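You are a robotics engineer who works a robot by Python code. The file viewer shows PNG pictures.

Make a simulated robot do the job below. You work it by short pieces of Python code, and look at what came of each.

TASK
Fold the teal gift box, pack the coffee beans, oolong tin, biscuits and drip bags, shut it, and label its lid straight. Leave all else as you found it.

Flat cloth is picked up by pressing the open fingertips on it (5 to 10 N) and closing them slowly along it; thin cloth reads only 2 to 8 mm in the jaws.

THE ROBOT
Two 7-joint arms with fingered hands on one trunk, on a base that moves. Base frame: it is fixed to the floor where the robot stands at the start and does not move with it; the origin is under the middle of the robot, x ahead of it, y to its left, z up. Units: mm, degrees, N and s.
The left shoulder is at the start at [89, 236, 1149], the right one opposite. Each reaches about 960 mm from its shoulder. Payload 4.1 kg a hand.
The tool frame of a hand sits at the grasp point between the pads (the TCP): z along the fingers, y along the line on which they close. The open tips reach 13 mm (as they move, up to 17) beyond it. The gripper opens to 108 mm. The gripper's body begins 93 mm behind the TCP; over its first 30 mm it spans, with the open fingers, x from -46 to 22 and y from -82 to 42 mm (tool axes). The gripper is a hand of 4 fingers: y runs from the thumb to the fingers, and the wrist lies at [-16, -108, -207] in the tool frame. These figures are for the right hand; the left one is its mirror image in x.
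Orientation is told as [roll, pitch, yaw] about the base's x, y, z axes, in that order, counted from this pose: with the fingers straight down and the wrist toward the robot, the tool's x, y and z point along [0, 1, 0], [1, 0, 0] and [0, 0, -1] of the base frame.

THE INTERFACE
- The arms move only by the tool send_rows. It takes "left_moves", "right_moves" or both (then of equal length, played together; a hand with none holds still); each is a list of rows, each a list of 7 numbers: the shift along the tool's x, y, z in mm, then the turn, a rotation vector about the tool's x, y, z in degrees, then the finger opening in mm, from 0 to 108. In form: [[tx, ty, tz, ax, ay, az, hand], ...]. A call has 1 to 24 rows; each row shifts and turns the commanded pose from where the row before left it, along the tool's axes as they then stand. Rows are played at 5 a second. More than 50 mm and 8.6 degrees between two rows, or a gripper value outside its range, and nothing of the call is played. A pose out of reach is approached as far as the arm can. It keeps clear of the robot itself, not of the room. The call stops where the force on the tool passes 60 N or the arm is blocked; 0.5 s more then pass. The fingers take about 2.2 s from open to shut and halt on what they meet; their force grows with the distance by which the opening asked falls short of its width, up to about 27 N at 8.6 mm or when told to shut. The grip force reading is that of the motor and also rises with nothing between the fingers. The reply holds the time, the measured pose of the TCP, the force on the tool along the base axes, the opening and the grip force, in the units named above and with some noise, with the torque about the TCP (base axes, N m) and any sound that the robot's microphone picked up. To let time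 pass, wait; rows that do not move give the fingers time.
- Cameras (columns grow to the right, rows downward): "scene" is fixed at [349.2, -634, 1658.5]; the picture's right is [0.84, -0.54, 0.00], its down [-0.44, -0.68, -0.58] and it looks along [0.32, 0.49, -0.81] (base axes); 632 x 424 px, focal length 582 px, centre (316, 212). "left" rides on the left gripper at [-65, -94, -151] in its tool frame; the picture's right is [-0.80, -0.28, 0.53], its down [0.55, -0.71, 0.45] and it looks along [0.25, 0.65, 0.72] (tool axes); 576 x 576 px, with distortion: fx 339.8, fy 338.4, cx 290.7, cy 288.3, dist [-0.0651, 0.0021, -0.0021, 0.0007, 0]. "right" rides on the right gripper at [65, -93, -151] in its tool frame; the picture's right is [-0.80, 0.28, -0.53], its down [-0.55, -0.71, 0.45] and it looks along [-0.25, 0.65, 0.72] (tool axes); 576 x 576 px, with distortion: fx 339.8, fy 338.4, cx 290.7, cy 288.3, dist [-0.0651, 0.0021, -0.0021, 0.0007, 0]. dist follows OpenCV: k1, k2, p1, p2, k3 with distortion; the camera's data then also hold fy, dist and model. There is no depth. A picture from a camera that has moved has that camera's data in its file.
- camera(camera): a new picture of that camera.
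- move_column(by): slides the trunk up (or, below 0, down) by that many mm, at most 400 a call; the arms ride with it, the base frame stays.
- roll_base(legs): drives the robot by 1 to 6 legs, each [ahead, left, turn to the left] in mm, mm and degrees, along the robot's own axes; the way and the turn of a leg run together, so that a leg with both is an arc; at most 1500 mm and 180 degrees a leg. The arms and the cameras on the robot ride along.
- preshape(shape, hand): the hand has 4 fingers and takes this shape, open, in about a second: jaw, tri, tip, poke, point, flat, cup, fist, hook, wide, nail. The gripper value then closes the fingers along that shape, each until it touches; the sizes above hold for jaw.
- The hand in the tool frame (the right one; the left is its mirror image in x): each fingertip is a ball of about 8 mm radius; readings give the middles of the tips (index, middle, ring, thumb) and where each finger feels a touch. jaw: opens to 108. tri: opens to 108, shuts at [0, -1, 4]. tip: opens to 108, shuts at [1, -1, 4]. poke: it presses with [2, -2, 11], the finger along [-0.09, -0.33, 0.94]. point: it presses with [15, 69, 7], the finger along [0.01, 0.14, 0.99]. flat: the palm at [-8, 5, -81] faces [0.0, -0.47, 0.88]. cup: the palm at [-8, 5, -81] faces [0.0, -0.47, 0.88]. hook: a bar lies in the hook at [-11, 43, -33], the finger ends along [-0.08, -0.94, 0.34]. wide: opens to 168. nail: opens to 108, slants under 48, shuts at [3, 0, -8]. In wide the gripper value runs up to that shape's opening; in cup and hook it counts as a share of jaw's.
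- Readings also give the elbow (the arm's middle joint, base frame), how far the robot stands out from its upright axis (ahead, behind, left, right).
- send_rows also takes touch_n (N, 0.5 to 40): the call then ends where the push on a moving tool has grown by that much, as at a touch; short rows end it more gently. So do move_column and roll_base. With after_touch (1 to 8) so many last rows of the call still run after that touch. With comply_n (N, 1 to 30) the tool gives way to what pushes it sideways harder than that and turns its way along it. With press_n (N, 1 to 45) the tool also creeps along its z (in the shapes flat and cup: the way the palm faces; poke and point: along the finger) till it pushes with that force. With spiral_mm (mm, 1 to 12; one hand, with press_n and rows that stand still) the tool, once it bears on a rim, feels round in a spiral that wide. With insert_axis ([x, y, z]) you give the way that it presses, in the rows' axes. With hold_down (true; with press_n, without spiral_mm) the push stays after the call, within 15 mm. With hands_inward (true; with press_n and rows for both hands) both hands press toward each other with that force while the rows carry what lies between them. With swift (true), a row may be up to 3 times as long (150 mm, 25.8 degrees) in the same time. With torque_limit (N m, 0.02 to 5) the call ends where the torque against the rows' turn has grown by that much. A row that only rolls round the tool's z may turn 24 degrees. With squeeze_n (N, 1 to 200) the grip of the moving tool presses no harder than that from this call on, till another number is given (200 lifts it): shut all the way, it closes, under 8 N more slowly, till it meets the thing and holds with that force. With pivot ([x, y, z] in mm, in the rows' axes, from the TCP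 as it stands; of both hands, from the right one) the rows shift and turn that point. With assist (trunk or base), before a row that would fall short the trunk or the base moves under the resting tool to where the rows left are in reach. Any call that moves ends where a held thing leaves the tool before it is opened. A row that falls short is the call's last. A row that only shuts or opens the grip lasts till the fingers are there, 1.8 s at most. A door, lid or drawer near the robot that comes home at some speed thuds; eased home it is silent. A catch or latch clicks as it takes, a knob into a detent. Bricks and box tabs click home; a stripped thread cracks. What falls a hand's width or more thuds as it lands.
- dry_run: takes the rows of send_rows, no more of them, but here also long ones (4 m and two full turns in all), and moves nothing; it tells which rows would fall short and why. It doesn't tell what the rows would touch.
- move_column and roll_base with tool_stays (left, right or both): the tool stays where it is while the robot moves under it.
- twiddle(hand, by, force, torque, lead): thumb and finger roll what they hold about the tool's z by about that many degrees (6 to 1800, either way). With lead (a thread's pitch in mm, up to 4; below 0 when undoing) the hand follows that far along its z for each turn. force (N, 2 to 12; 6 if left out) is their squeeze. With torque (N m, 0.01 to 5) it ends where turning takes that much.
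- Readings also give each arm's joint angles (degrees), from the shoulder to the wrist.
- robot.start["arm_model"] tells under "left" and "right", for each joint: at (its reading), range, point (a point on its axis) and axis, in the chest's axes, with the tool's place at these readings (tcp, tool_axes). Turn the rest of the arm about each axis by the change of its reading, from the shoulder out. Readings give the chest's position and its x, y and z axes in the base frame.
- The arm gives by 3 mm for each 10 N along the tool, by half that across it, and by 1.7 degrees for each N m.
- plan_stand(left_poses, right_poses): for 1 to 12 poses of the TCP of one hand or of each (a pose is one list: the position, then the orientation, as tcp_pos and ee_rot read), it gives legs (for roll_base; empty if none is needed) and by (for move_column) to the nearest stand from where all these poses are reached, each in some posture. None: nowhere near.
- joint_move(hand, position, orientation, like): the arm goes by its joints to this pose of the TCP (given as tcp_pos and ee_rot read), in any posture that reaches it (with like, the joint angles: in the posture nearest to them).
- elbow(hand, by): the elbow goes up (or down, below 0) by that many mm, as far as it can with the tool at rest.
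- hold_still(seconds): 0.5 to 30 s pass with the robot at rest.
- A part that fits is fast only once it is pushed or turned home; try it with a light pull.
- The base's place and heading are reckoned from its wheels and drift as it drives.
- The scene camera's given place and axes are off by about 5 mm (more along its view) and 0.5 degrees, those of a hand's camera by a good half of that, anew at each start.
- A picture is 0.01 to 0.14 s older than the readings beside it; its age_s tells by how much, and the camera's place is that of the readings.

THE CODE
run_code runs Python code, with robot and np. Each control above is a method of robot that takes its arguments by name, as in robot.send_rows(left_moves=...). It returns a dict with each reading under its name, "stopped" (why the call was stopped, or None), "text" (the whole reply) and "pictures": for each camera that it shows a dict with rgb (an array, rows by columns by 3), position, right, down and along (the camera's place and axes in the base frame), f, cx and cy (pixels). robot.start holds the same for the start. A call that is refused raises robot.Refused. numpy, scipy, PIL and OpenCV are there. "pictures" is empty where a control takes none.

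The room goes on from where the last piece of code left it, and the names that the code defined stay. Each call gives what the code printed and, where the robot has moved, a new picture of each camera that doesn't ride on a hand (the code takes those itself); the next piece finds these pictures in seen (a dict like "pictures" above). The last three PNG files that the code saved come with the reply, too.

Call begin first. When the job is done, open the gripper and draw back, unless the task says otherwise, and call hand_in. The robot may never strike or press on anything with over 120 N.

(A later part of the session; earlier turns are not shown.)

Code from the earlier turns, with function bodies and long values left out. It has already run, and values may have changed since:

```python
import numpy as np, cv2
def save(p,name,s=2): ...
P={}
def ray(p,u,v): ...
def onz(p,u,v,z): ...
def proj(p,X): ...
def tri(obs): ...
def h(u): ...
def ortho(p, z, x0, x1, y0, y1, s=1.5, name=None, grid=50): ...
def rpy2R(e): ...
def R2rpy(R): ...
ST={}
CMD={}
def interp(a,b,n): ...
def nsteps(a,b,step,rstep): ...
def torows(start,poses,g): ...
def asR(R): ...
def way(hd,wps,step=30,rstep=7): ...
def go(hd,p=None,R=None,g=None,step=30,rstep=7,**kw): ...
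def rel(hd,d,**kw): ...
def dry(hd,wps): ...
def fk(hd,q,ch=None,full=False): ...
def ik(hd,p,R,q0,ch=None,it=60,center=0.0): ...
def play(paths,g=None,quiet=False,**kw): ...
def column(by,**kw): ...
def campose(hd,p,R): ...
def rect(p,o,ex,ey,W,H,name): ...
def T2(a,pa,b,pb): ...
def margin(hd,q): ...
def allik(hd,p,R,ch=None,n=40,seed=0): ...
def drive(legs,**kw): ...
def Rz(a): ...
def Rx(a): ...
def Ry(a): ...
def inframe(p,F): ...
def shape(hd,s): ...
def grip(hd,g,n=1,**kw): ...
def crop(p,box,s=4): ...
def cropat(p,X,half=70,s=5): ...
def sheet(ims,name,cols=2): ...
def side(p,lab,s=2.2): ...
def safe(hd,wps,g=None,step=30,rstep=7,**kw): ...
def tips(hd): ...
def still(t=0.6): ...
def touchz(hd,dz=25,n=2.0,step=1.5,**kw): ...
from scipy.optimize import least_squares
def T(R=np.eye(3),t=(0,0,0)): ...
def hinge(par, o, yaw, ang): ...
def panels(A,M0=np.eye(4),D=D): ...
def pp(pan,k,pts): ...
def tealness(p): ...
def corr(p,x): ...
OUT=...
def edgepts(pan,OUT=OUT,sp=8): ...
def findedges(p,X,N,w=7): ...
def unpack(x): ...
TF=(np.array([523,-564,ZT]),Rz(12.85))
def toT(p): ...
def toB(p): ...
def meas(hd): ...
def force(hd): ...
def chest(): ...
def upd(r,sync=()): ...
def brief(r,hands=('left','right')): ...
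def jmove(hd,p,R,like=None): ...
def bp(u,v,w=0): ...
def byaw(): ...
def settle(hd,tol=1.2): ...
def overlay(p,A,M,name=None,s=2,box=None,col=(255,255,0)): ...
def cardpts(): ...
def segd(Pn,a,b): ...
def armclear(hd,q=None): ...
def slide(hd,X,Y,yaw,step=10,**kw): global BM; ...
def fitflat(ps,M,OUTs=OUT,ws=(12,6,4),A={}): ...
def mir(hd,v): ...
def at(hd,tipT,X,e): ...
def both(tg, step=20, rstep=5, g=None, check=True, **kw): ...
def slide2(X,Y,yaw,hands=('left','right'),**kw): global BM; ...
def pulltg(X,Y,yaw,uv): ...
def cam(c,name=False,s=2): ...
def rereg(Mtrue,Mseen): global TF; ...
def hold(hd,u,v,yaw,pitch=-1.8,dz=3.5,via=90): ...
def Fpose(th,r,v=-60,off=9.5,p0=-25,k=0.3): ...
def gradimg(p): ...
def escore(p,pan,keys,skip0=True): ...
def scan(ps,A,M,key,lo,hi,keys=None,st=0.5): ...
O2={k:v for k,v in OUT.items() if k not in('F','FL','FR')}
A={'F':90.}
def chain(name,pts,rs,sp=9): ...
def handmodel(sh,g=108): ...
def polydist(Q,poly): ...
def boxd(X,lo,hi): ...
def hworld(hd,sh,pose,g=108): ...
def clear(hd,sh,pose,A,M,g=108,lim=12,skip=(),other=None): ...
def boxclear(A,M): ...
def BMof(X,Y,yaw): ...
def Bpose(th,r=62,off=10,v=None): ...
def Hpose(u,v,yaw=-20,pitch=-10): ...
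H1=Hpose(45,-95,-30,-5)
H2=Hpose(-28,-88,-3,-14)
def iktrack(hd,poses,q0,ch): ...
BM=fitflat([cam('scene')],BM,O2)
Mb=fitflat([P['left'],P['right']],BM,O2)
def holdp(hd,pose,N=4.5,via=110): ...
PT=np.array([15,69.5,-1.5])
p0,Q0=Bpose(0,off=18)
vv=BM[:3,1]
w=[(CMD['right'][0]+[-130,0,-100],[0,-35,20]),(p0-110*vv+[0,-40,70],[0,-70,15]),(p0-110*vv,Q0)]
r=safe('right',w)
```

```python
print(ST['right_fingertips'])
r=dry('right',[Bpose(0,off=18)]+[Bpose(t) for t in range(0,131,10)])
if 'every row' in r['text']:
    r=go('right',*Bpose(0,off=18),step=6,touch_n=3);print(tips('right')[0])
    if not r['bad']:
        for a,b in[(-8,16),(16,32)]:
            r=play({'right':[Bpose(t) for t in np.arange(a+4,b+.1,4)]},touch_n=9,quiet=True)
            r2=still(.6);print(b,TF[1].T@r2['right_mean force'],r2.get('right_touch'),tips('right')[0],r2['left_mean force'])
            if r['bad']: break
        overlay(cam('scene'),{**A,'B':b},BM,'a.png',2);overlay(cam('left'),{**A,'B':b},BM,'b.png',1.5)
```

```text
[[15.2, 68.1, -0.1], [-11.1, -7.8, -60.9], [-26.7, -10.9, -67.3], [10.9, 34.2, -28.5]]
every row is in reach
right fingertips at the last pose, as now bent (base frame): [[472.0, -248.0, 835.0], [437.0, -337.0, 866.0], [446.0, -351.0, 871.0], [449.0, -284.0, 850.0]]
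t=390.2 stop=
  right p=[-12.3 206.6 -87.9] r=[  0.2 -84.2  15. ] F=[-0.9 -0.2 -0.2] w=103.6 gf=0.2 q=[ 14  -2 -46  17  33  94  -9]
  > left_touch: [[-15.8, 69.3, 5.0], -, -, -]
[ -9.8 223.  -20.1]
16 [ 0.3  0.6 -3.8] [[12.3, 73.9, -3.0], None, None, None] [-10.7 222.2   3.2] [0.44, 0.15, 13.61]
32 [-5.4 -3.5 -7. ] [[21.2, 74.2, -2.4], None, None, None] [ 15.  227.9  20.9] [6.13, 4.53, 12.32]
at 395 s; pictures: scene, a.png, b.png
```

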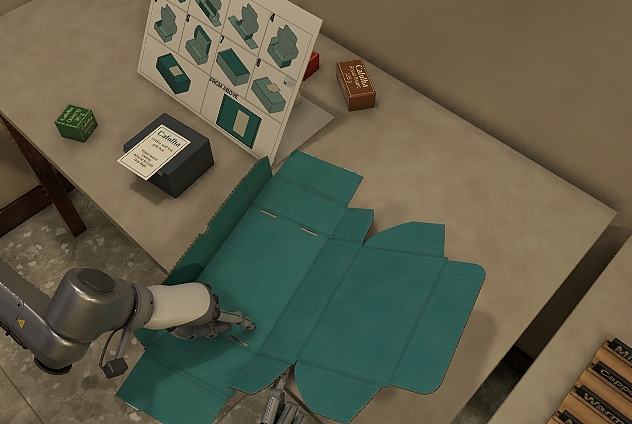

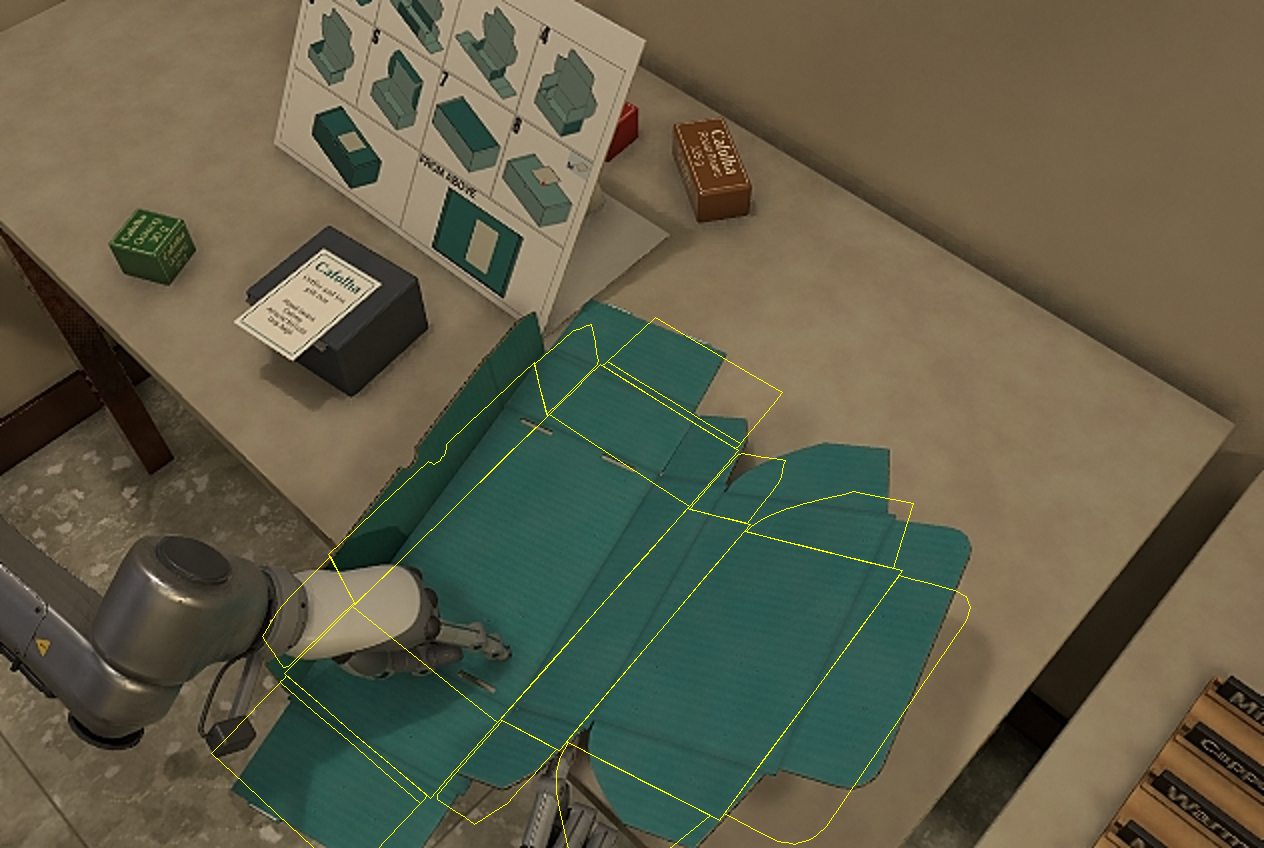

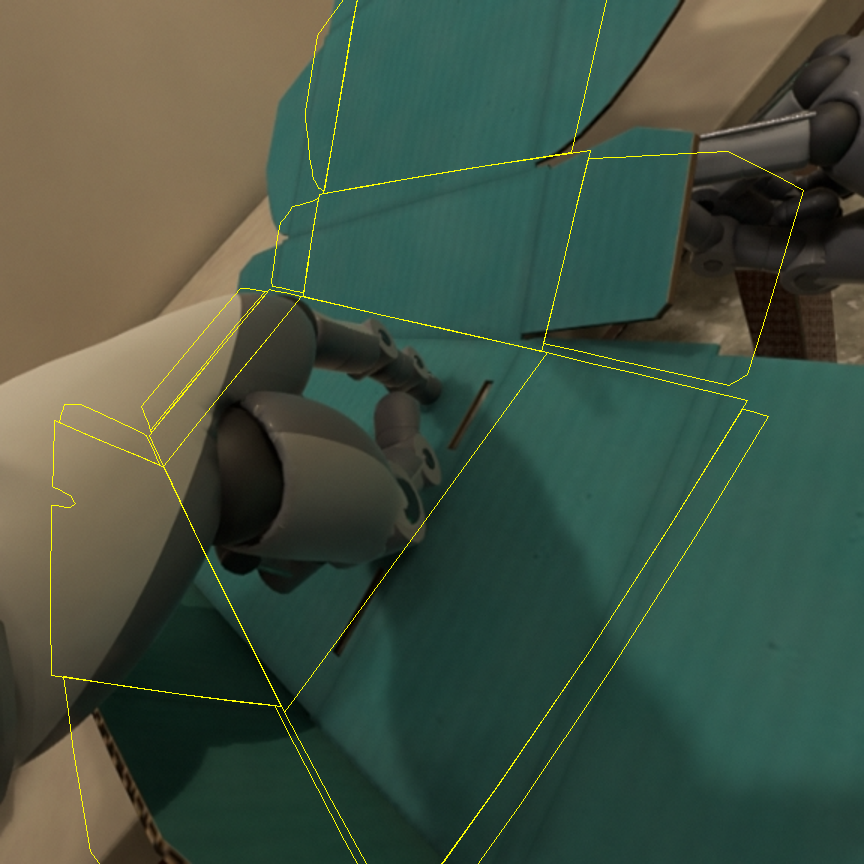

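```python
r=play({'right':way('right',[(CMD['right'][0]+[-35,-8,-5],None),(CMD['right'][0]+[-70,-15,-25],None),(CMD['right'][0]+[-150,-40,-30],None)],6)},quiet=True)
rel('left',[0,0,120],step=10,quiet=True)
safe('left',[([40,560,260],[0,5,-45])],quiet=True);still()
sc=cam('scene');l=cam('left')
def solve(obs,free,A,M,pose=True):
    # obs: (pic,panel,(x,y),(u,v)) pixel at 1x
    x0=np.r_[M[0,3],M[1,3],np.degrees(np.arctan2(M[1,0],M[0,0])),[A.get(k,0.) for k in free]]
    def un(x): return {**A,**{k:float(v) for k,v in zip(free,x[3:])}},(BMof(*x[:3]) if pose else M)
    def res(x):
        pan=panels(*un(x));return np.r_[np.concatenate([proj(p,pp(pan,k,q))[0]-uv for p,k,q,uv in obs]),(x-x0)*0.01]
    s=least_squares(res,x0);A2,M2=un(s.x);print(s.x,'res',np.abs(s.fun[:2*len(obs)]).reshape(-1,2).max(1));return A2,M2
save(sc,'a.png');save(l,'b.png',1.5)
```

```text
at 408 s; pictures: scene, a.png, b.png
```

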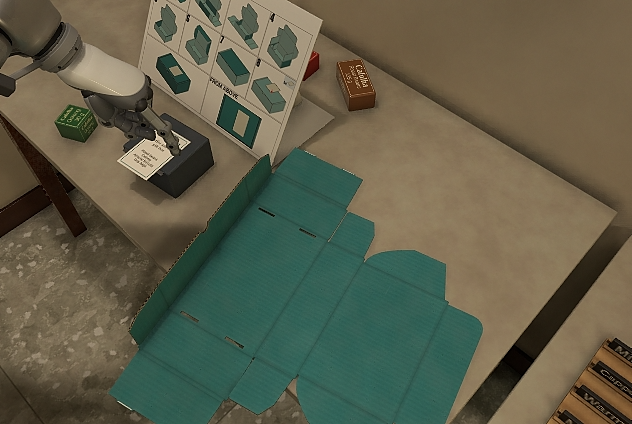

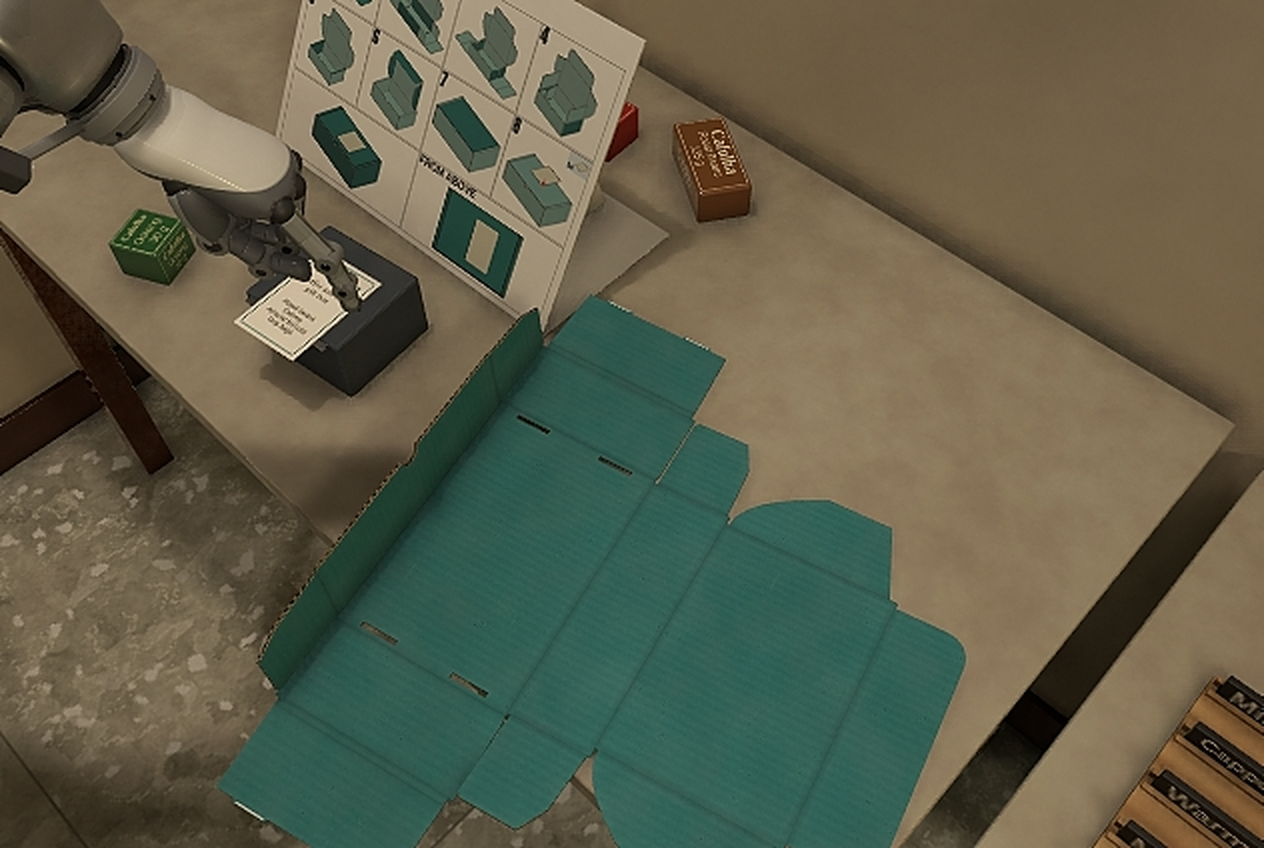

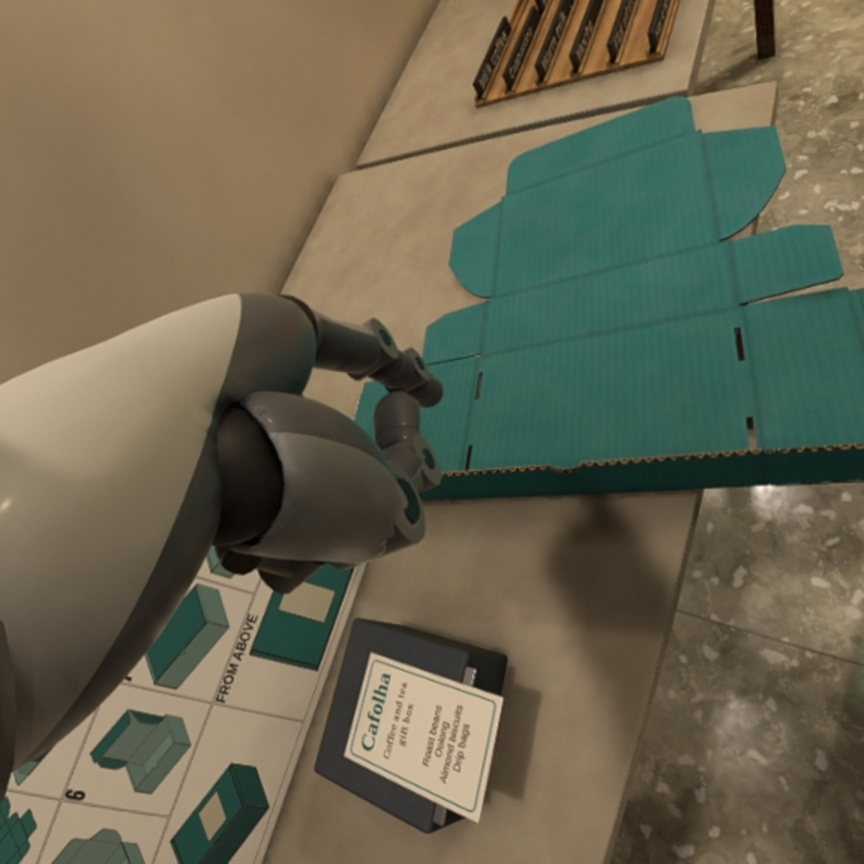

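```python
def px(u,v,s=2,o=(0,0)): return np.array([(u+.5)/s-.5+o[0],(v+.5)/s-.5+o[1]])
_,BM=solve([(sc,'base',(81,124.5),px(657,483)),(sc,'base',(81,-124.5),px(507,716)),(sc,'lid',(157,114),px(897,603)),(sc,'WL',(65,-127),px(891,528))],[],A,BMof(108,395,-72))
print(boxclear(A,BM))
shape('left','jaw');grip('left',60)
t=bp(-85,-20,55)
r=safe('left',[(t+[0,0,90],[0,0,byaw()])],quiet=True);settle('left')
print(clear('left','jaw',(t,asR([0,0,byaw()])),A,BM,60,lim=30))
go('left',t,step=6,touch_n=3)
grip('left',0,squeeze_n=25);brief(still(),('left',))
```

```text
[ 95.4 391.3 -75.2] res [0.8 0.3 0.1 0.3]
{'tray': 111, 'disp': 89, 'cfoot': 2}
left jaw [[-8.6, 59.1, 4.0], [10.1, 57.9, 3.7], [28.3, 50.4, 2.7], [6.8, -56.7, 3.1]] 104.2
left grip 60 -> 59.0 0.0 [[-9.2, 37.5, 4.2], [9.7, 38.1, 4.3], [27.0, 39.6, -0.5], [3.2, -36.9, 3.0]]
{'F': 'ttip:25'}
t=419.3 stop=
  left p=[ 51.5 468.8  56. ] r=[  0.2  -0.3 -75.2] F=[-0.4 -0.6 -0.2] w=59.5 gf=0.0 q=[ 50  54 -74 105  76 -37 -18]
left grip 0 -> 0.1 24.8 [[-7.5, 2.6, 3.5], [9.9, 3.1, 4.4], [28.0, 3.7, 1.6], [-1.0, -11.5, 3.3]]
t=422.8 stop=
  left p=[ 51.4 468.6  56.3] r=[  0.   -0.2 -75.3] F=[-0.6  0.   0.1] w=0.3 gf=25.0 q=[ 50  54 -74 105  76 -37 -18]
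  > left_mean force: [-0.3, -0.03, -0.09]
  > left_touch: [[-7.1, -2.0, 4.4], [9.6, -4.0, 4.0], [27.3, -2.4, 0.1], [-1.6, -5.0, 1.7]]
  > right_mean force: [-0.1, -0.28, -0.21]
at 423 s; pictures: scene
```

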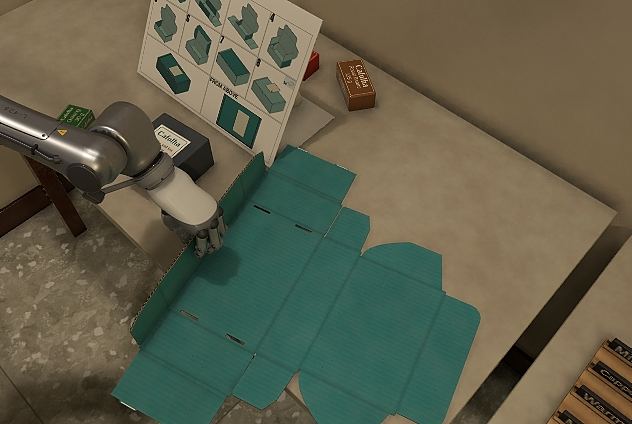

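```python
wp2=[(np.array([X,Y,0])+Rz(y)@np.array([-85,-20,56.]),[0,0,y-d]) for X,Y,y,d in [(92,375,-80,2),(88,368,-92,4)]]
r=play({'left':way('left',wp2,5,1.5)},touch_n=6)
overlay(cam('scene'),A,BMof(88,368,-92),'a.png')
```

```text
t=426.3 stop=
  left p=[ 70.4 452.6  57.1] r=[  0.2  -0.3 -95.8] F=[0.8 0.3 0. ] w=0.3 gf=24.8 q=[ 55  47 -72  93 100 -49 -53]
  > left_touch: [[-10.0, -0.2, 3.8], [9.2, -3.3, 4.1], [27.5, -4.8, 0.1], [-0.5, -4.6, 2.8]]
at 426 s; pictures: scene, a.png
```

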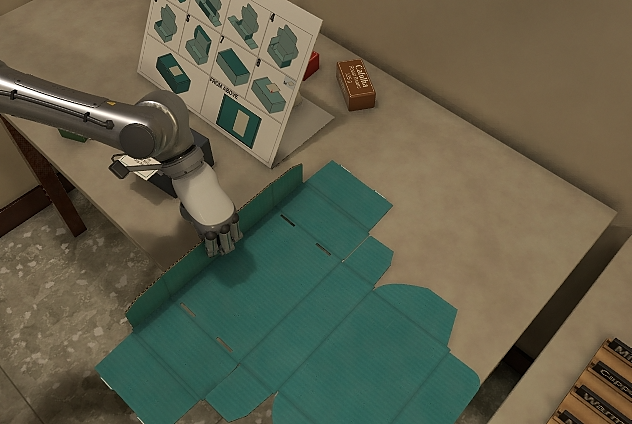

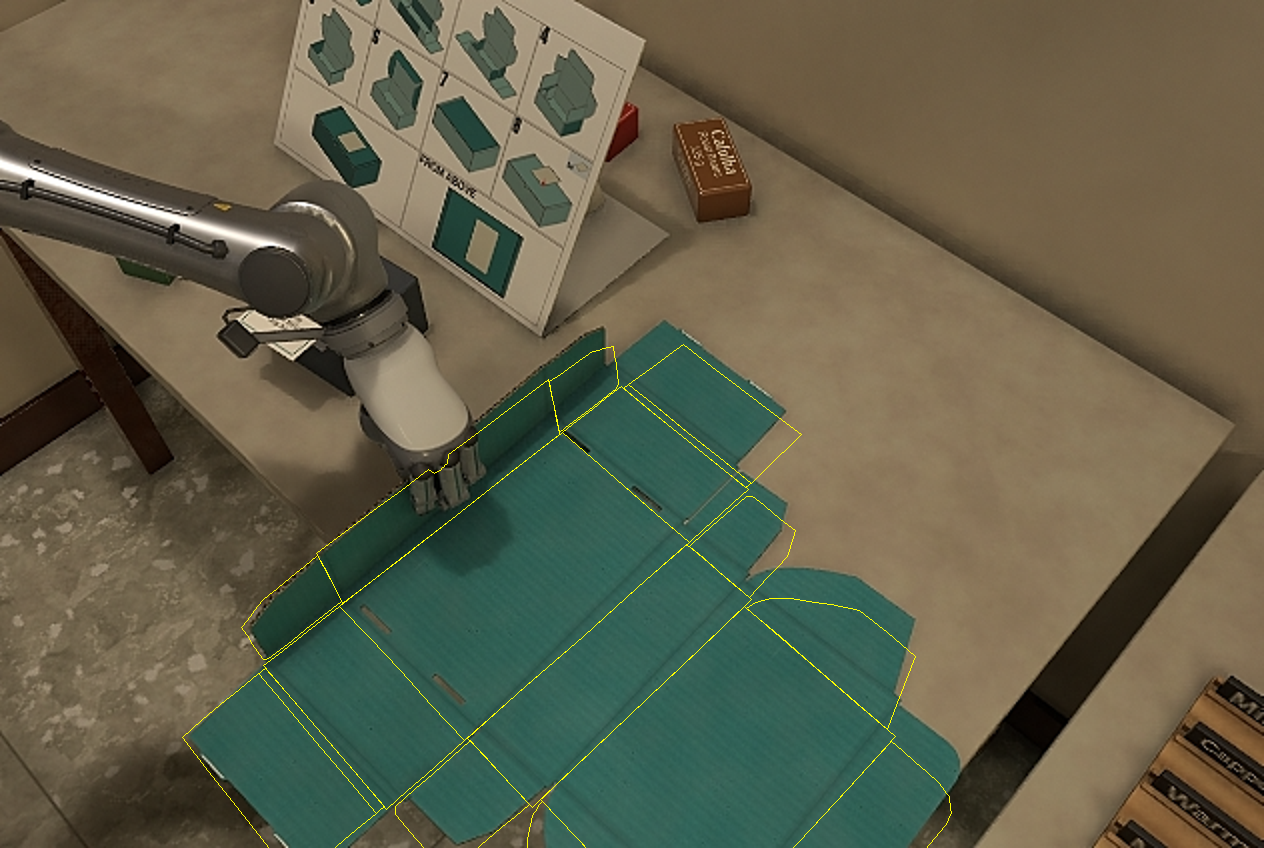

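```python
p,R=CMD['left']
go('left',p+[-5,-2,0],Rz(-5)@R,step=3,rstep=1.5,quiet=True)
grip('left',45,squeeze_n=200);rel('left',[0,0,90],quiet=True)
safe('left',[([20,520,230],[0,5,-45])],quiet=True);grip('left',108)
O3={k:OUT[k] for k in('BL','WL','WR','tuck','Li','Ri')}
BM=fitflat([cam('scene')],BMof(88,370,-91),{k:OUT[k] for k in('BL','WL','tuck')})
overlay(P['scene'],A,BM,'a.png');overlay(cam('left'),A,BM,'b.png',1.5)
for u,v,yw in[(5,-25,-45),(10,-20,-35),(5,-30,-55)]:
    ps=(bp(u,v,13),asR([0,-1.8,byaw()+90+yw]))
    print(u,v,yw,(ps[0]+ps[1]@np.array([7,-61,2]))[:2],[clear('left','jaw',ps,{**A,'B':th},BM,skip=('itip','i2','mtip','m2','ttip','t2','rtip','r2'),lim=15,other=hworld('right','point',Bpose(th,v=-105))) for th in(60,80,90)])
```

```text
left grip 45 -> 45.7 0.1 [[-8.2, 29.5, 3.8], [9.7, 30.6, 4.0], [27.8, 30.0, 1.1], [3.6, -31.7, 3.2]]
left grip 108 -> 104.1 0.0 [[-9.1, 62.0, 2.6], [9.1, 61.5, 4.1], [27.3, 63.0, -0.8], [7.7, -61.9, 1.8]]
fit [ 80.3 372.1 -94.7] [28] 0.44
5 -25 -45 [ 20.9 420.2] [{}, {}, {}]
10 -20 -35 [ 17.2 408.1] [{}, {}, {}]
5 -30 -55 [ 25.3 425.7] [{}, {}, {}]
at 435 s; pictures: scene, a.png, b.png
```

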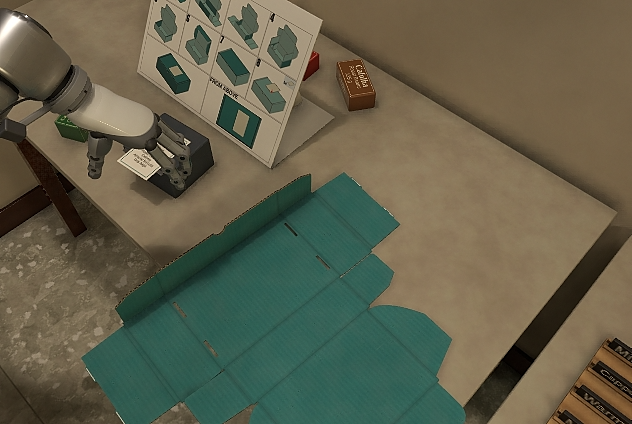

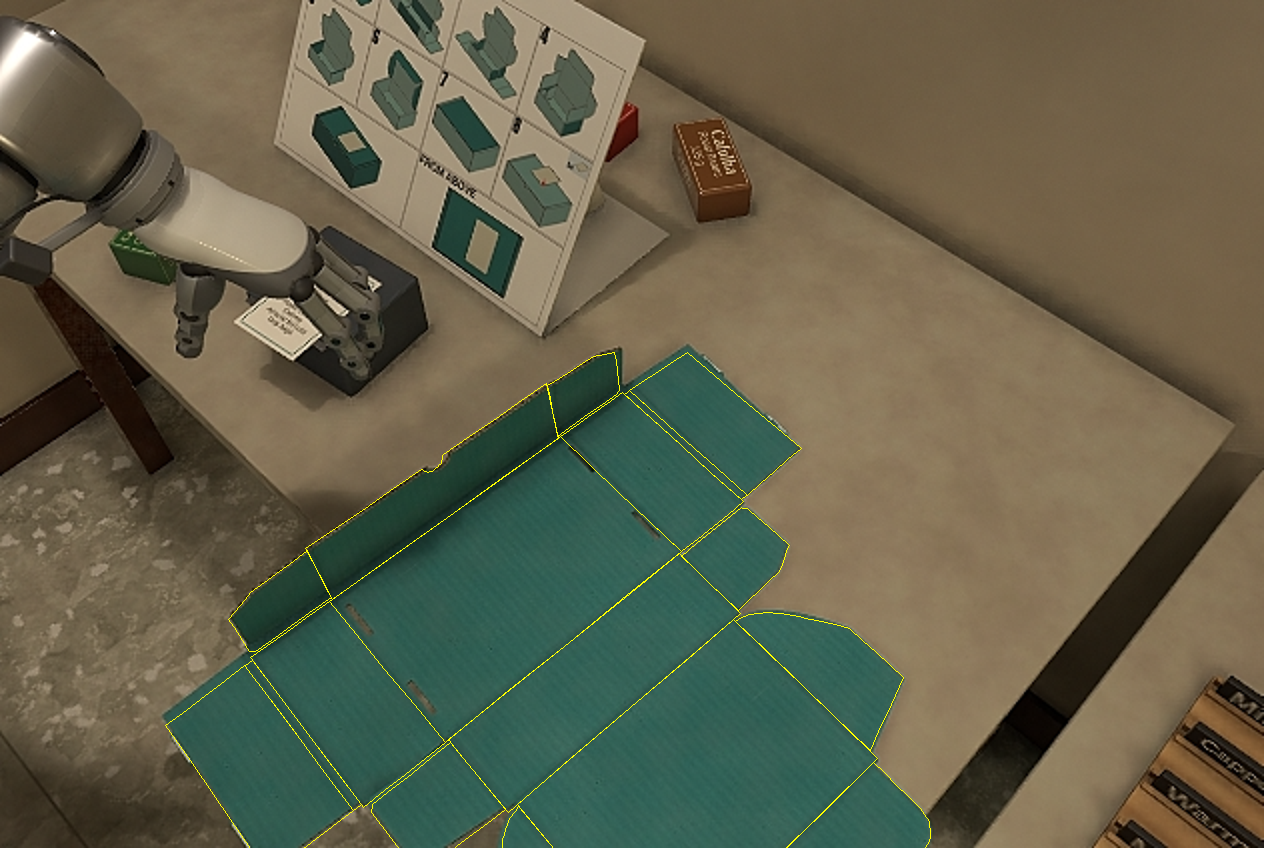

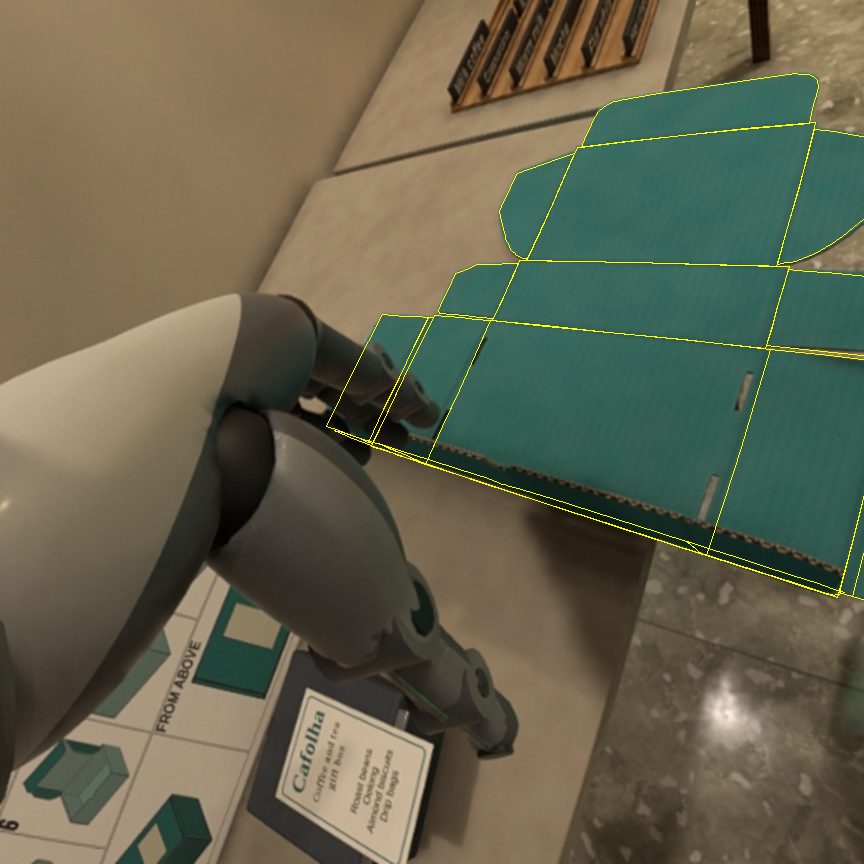

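```python
def hold(hd,u,v,yaw,pitch=-1.8,N=18,via=110,z0=30):
    t=bp(u,v,z0)
    r=safe(hd,[(t+[0,0,via],[0,pitch,byaw()+yaw]),(t,None)],quiet=True)
    if not r or r['bad']: return None
    settle(hd); rel(hd,[0,0,13-z0-6],step=1.5,touch_n=3,quiet=True); return press(hd,N)
def press(hd,N,k=1.9):
    for i in range(4):
        r=still(.5);f=r[hd+'_mean force'][2]
        if abs(f-N)<0.15*N: break
        rel(hd,[0,0,-np.clip((N-f)/k,-5,5)],quiet=True)
    brief(r,(hd,));return r
hold('left',10,-15,50,N=20)
BM=fitflat([cam('scene')],BM,{k:OUT[k] for k in('Li','Ri')})
def Bpose(th,r=62,off=10,v=-92):
    a=np.radians(th); u=81+r*np.cos(a)+off*np.sin(a); w=1.8+r*np.sin(a)-(off+1)*np.cos(a)
    return at('right',PT,bp(u,v,w),[0,np.interp(th,[0,30,60,90,128],[-90,-72,-48,-35,-20]),byaw()+90+np.interp(th,[0,30,60,90,128],[12,20,30,35,35])])
p0,Q0=Bpose(0,off=18)
w=[(p0-125*BM[:3,1],Q0),(p0,Q0)]
for ps in way('right',w)[::2]: 
    c=clear('right','point',ps,A,BM,other=hworld('left','jaw',meas('left')),lim=10)
    if c: print(c)
r=dry('right',w+[Bpose(t) for t in range(0,91,10)])
if 'every row' in r['text']:
    go('right',*w[0],quiet=True);settle('right');go('right',*w[1],step=6,touch_n=3);print(tips('right')[0])
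overlay(cam('right'),A,BM,'a.png',1.5);overlay(cam('scene'),A,BM,'b.png')
```

```text
t=441.1 stop=stopped in row 14 (left hand): the force on the tool changed by as muc
  left p=[ 66.6 362.3  13.1] r=[ -0.1  -1.7 -44.6] F=[0.6 0.2 1.2] w=103.9 gf=0.0 q=[ 43  37 -76  99  26 -43  42]
  > left_touch: [-, [13.8, 63.7, 13.0], -, [7.7, -62.5, 8.5]]
t=443.8 stop=
  left p=[ 64.9 360.6  12.3] r=[  0.3  -2.1 -44.6] F=[-2.2  3.4 20.2] w=102.8 gf=0.0 q=[ 43  37 -76  99  26 -43  42]
  > left_mean force: [-3.54, 1.42, 21.02]
  > left_touch: [-, [10.0, 63.5, 12.2], -, [3.7, -69.4, 8.3]]
  > right_mean force: [-0.16, 0.18, 0.15]
fit [ 81.3 373.4 -95. ] [31] 0.2
right hand would fall short: row 2, 3 (row 2: joint 6 at its end (1 is at the shoulder); short by 84.0 mm and 0.0 degrees; another posture of the arm reaches the last pose; with assist the robot looks for a place from which the rows are in reach)
right fingertips at the last pose, as now bent (base frame): [[440.0, -283.0, 841.0], [387.0, -368.0, 848.0], [394.0, -384.0, 851.0], [411.0, -316.0, 846.0]]
at 444 s; pictures: scene, a.png, b.png
```

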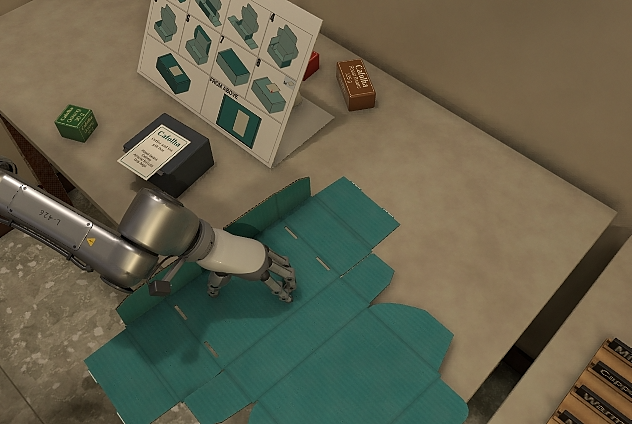

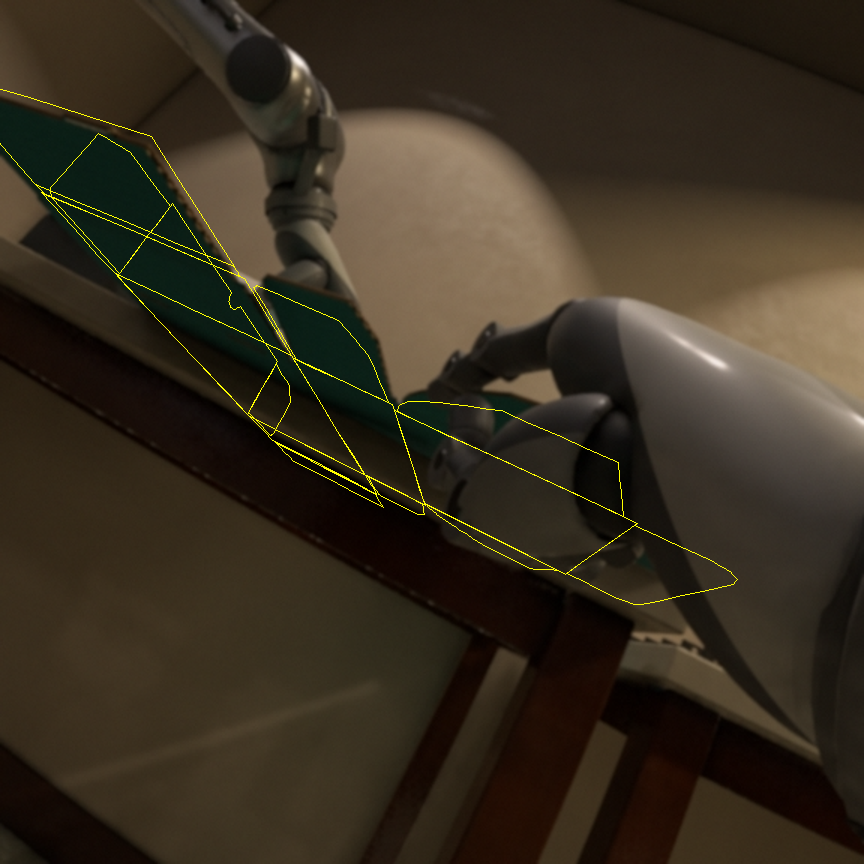

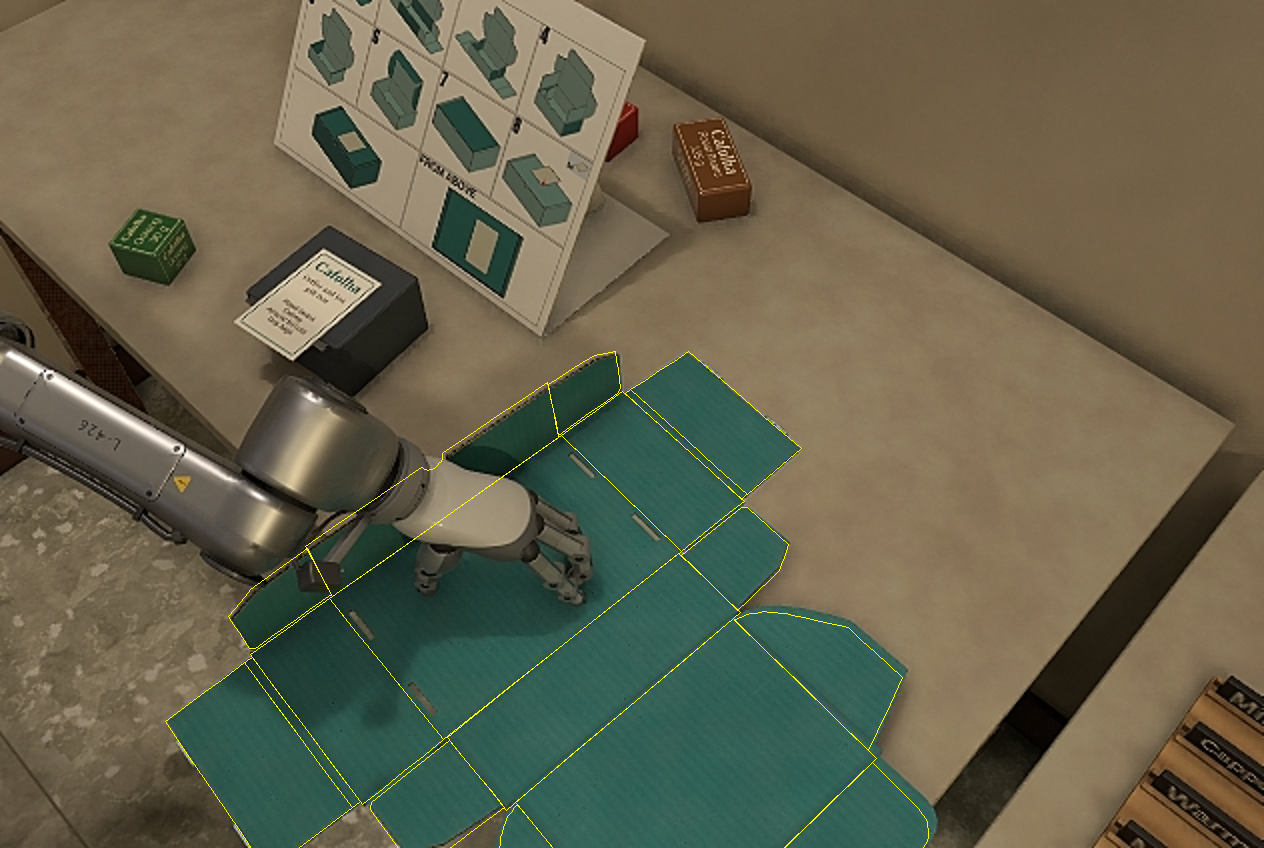

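```python
def Bpose(th,r=62,off=10,v=-92):
    a=np.radians(th); u=81+r*np.cos(a)+off*np.sin(a); w=1.8+r*np.sin(a)-(off+1)*np.cos(a)
    return at('right',PT,bp(u,v,w),[0,np.interp(th,[0,15,30,60,90,128],[-82,-82,-72,-48,-35,-20]),byaw()+90+np.interp(th,[0,30,60,90,128],[15,20,30,35,35])])
p0,Q0=Bpose(0,off=18)
w=[(p0-125*BM[:3,1],Q0),(p0,Q0)]
for th in(0,10,20,40,60,80): print(th,clear('right','point',Bpose(th),{**A,'B':th},BM,skip=('itip',),other=hworld('left','jaw',meas('left')),lim=10))
r=dry('right',w+[Bpose(t) for t in range(0,91,10)])
if 'every row' in r['text']:
    go('right',*w[0],quiet=True);settle('right');r=go('right',*w[1],step=6,touch_n=3);print(tips('right')[0])
    if not r['bad']:
        for a,b in[(-6,18),(18,38)]:
            r=play({'right':[Bpose(t) for t in np.arange(a+4,b+.1,4)]},touch_n=8,quiet=True)
            r2=still(.6);print(b,TF[1].T@r2['right_mean force'],r2.get('right_touch'),tips('right')[0],r2['left_mean force'])
            if r['bad']: break
        overlay(cam('scene'),{**A,'B':b},BM,'a.png',2);overlay(cam('left'),{**A,'B':b},BM,'b.png',1.5)
```

```text
0 {'B': 'i2:10'}
10 {}
20 {}
40 {'B': 'i2:8'}
60 {'B': 'i2:7'}
80 {'B': 'i2:7'}
every row is in reach
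right fingertips at the last pose, as now bent (base frame): [[440.0, -283.0, 841.0], [387.0, -368.0, 848.0], [394.0, -384.0, 851.0], [411.0, -316.0, 846.0]]
t=453.2 stop=
  right p=[-26.7 223.9 -84.8] r=[  0.4 -82.2   9.8] F=[-0.6 -0.3  0.7] w=103.7 gf=0.1 q=[  5  -2 -39  34  26  84 -17]
  > left_touch: [-, [10.4, 63.8, 11.7], -, [4.9, -68.2, 7.3]]
[-20.1 240.4 -18.2]
18 [ 0.2 -0.4 -3.6] [[19.4, 73.4, -2.8], None, None, None] [-20.7 240.7   9. ] [-3.63, 2.41, 21.05]
38 [ 0.7 -1.7 -6.5] [[20.6, 74.0, -3.4], None, None, None] [-20.5 247.4  28.4] [-2.84, 2.86, 21.05]
at 458 s; pictures: scene, a.png, b.png
```

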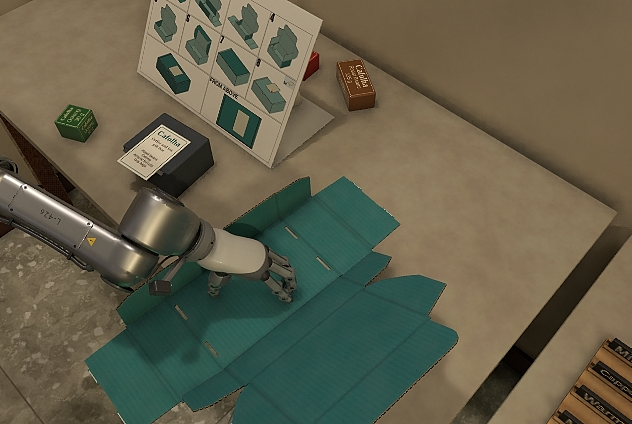

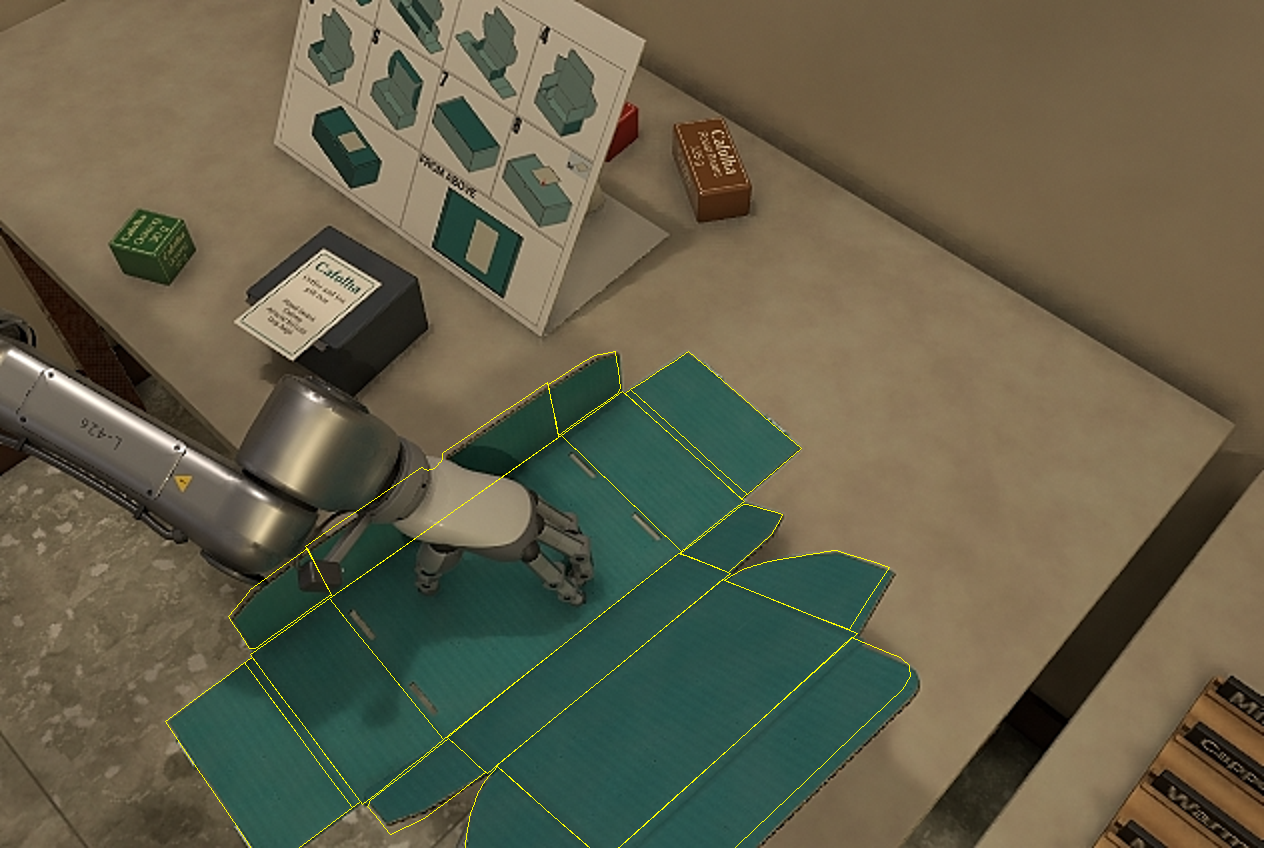

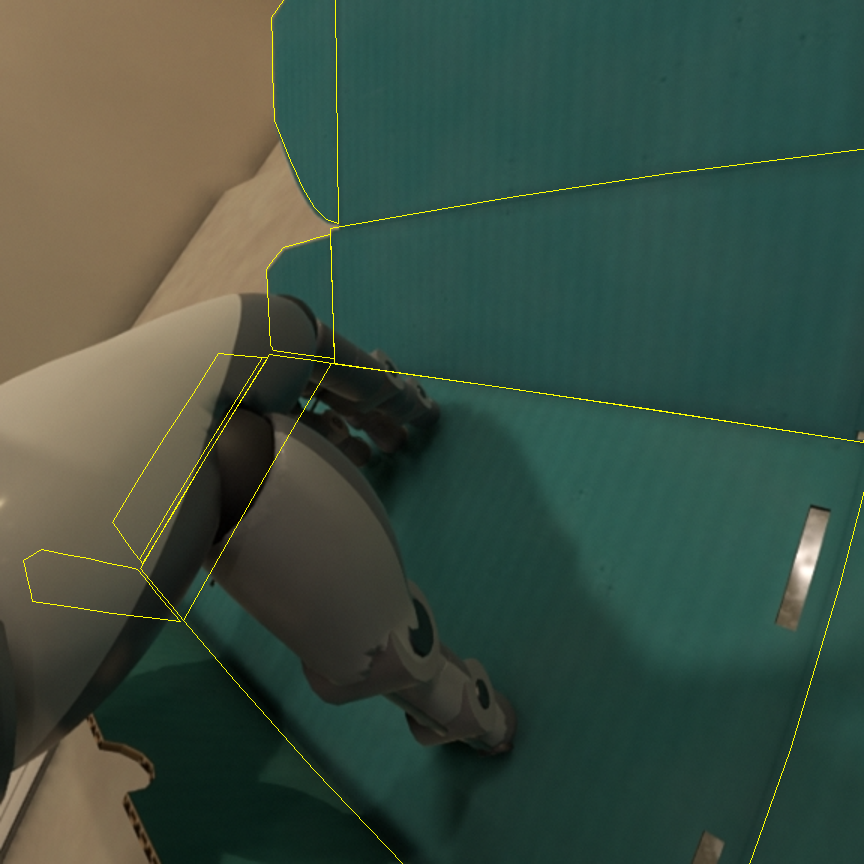

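```python
for th in(95,100,105): print(th,clear('left','jaw',meas('left'),{**A,'B':th},BM,skip=('itip','mtip','ttip','rtip'),lim=10))
for a,b in[(38,58),(58,78),(78,98)]:
    r=play({'right':[Bpose(t) for t in np.arange(a+4,b+.1,4)]},touch_n=8,quiet=True)
    r2=still(.6);print(b,TF[1].T@r2['right_mean force'],r2.get('right_touch'),tips('right')[0],r2['left_mean force'])
    if r['bad']: break
s1=cam('scene')
play({'right':[Bpose(t) for t in np.arange(b-5,52,-5)]},quiet=True);still()
sc=cam('scene')
scan([s1],A,BM,'B',85,110,['BL','WL','tuck','WR']);A['B']=scan([sc],A,BM,'B',50,85,['BL','WL','tuck','WR'])
overlay(s1,{**A,'B':b},BM,'a.png',2);overlay(sc,A,BM,'b.png',2)
```

```text
95 {'base': 't2:6', 'table': 't2:8'}
100 {'base': 't2:6', 'table': 't2:8'}
105 {'base': 't2:6', 'B': 'i0:6', 'lid': 'i0:2', 'table': 't2:8'}
58 [-0.8 -3.1 -4.3] [[20.3, 74.4, -3.5], None, None, None] [-19.5 259.5  47.7] [-2.76, 2.88, 21.29]
78 [ 0.3 -4.1 -2.7] [[20.1, 75.6, 4.8], None, None, None] [-20.  278.   61.9] [-2.35, 3.04, 20.56]
98 [ 0.3 -3.6 -1.6] [[20.3, 74.2, 4.6], None, None, None] [-18.8 297.6  65.6] [-2.12, 3.24, 20.55]
B best 96.5 [(96.5, 2.3)]
B best 55.5 [(55.5, 2.1)]
at 467 s; pictures: scene, a.png, b.png
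```

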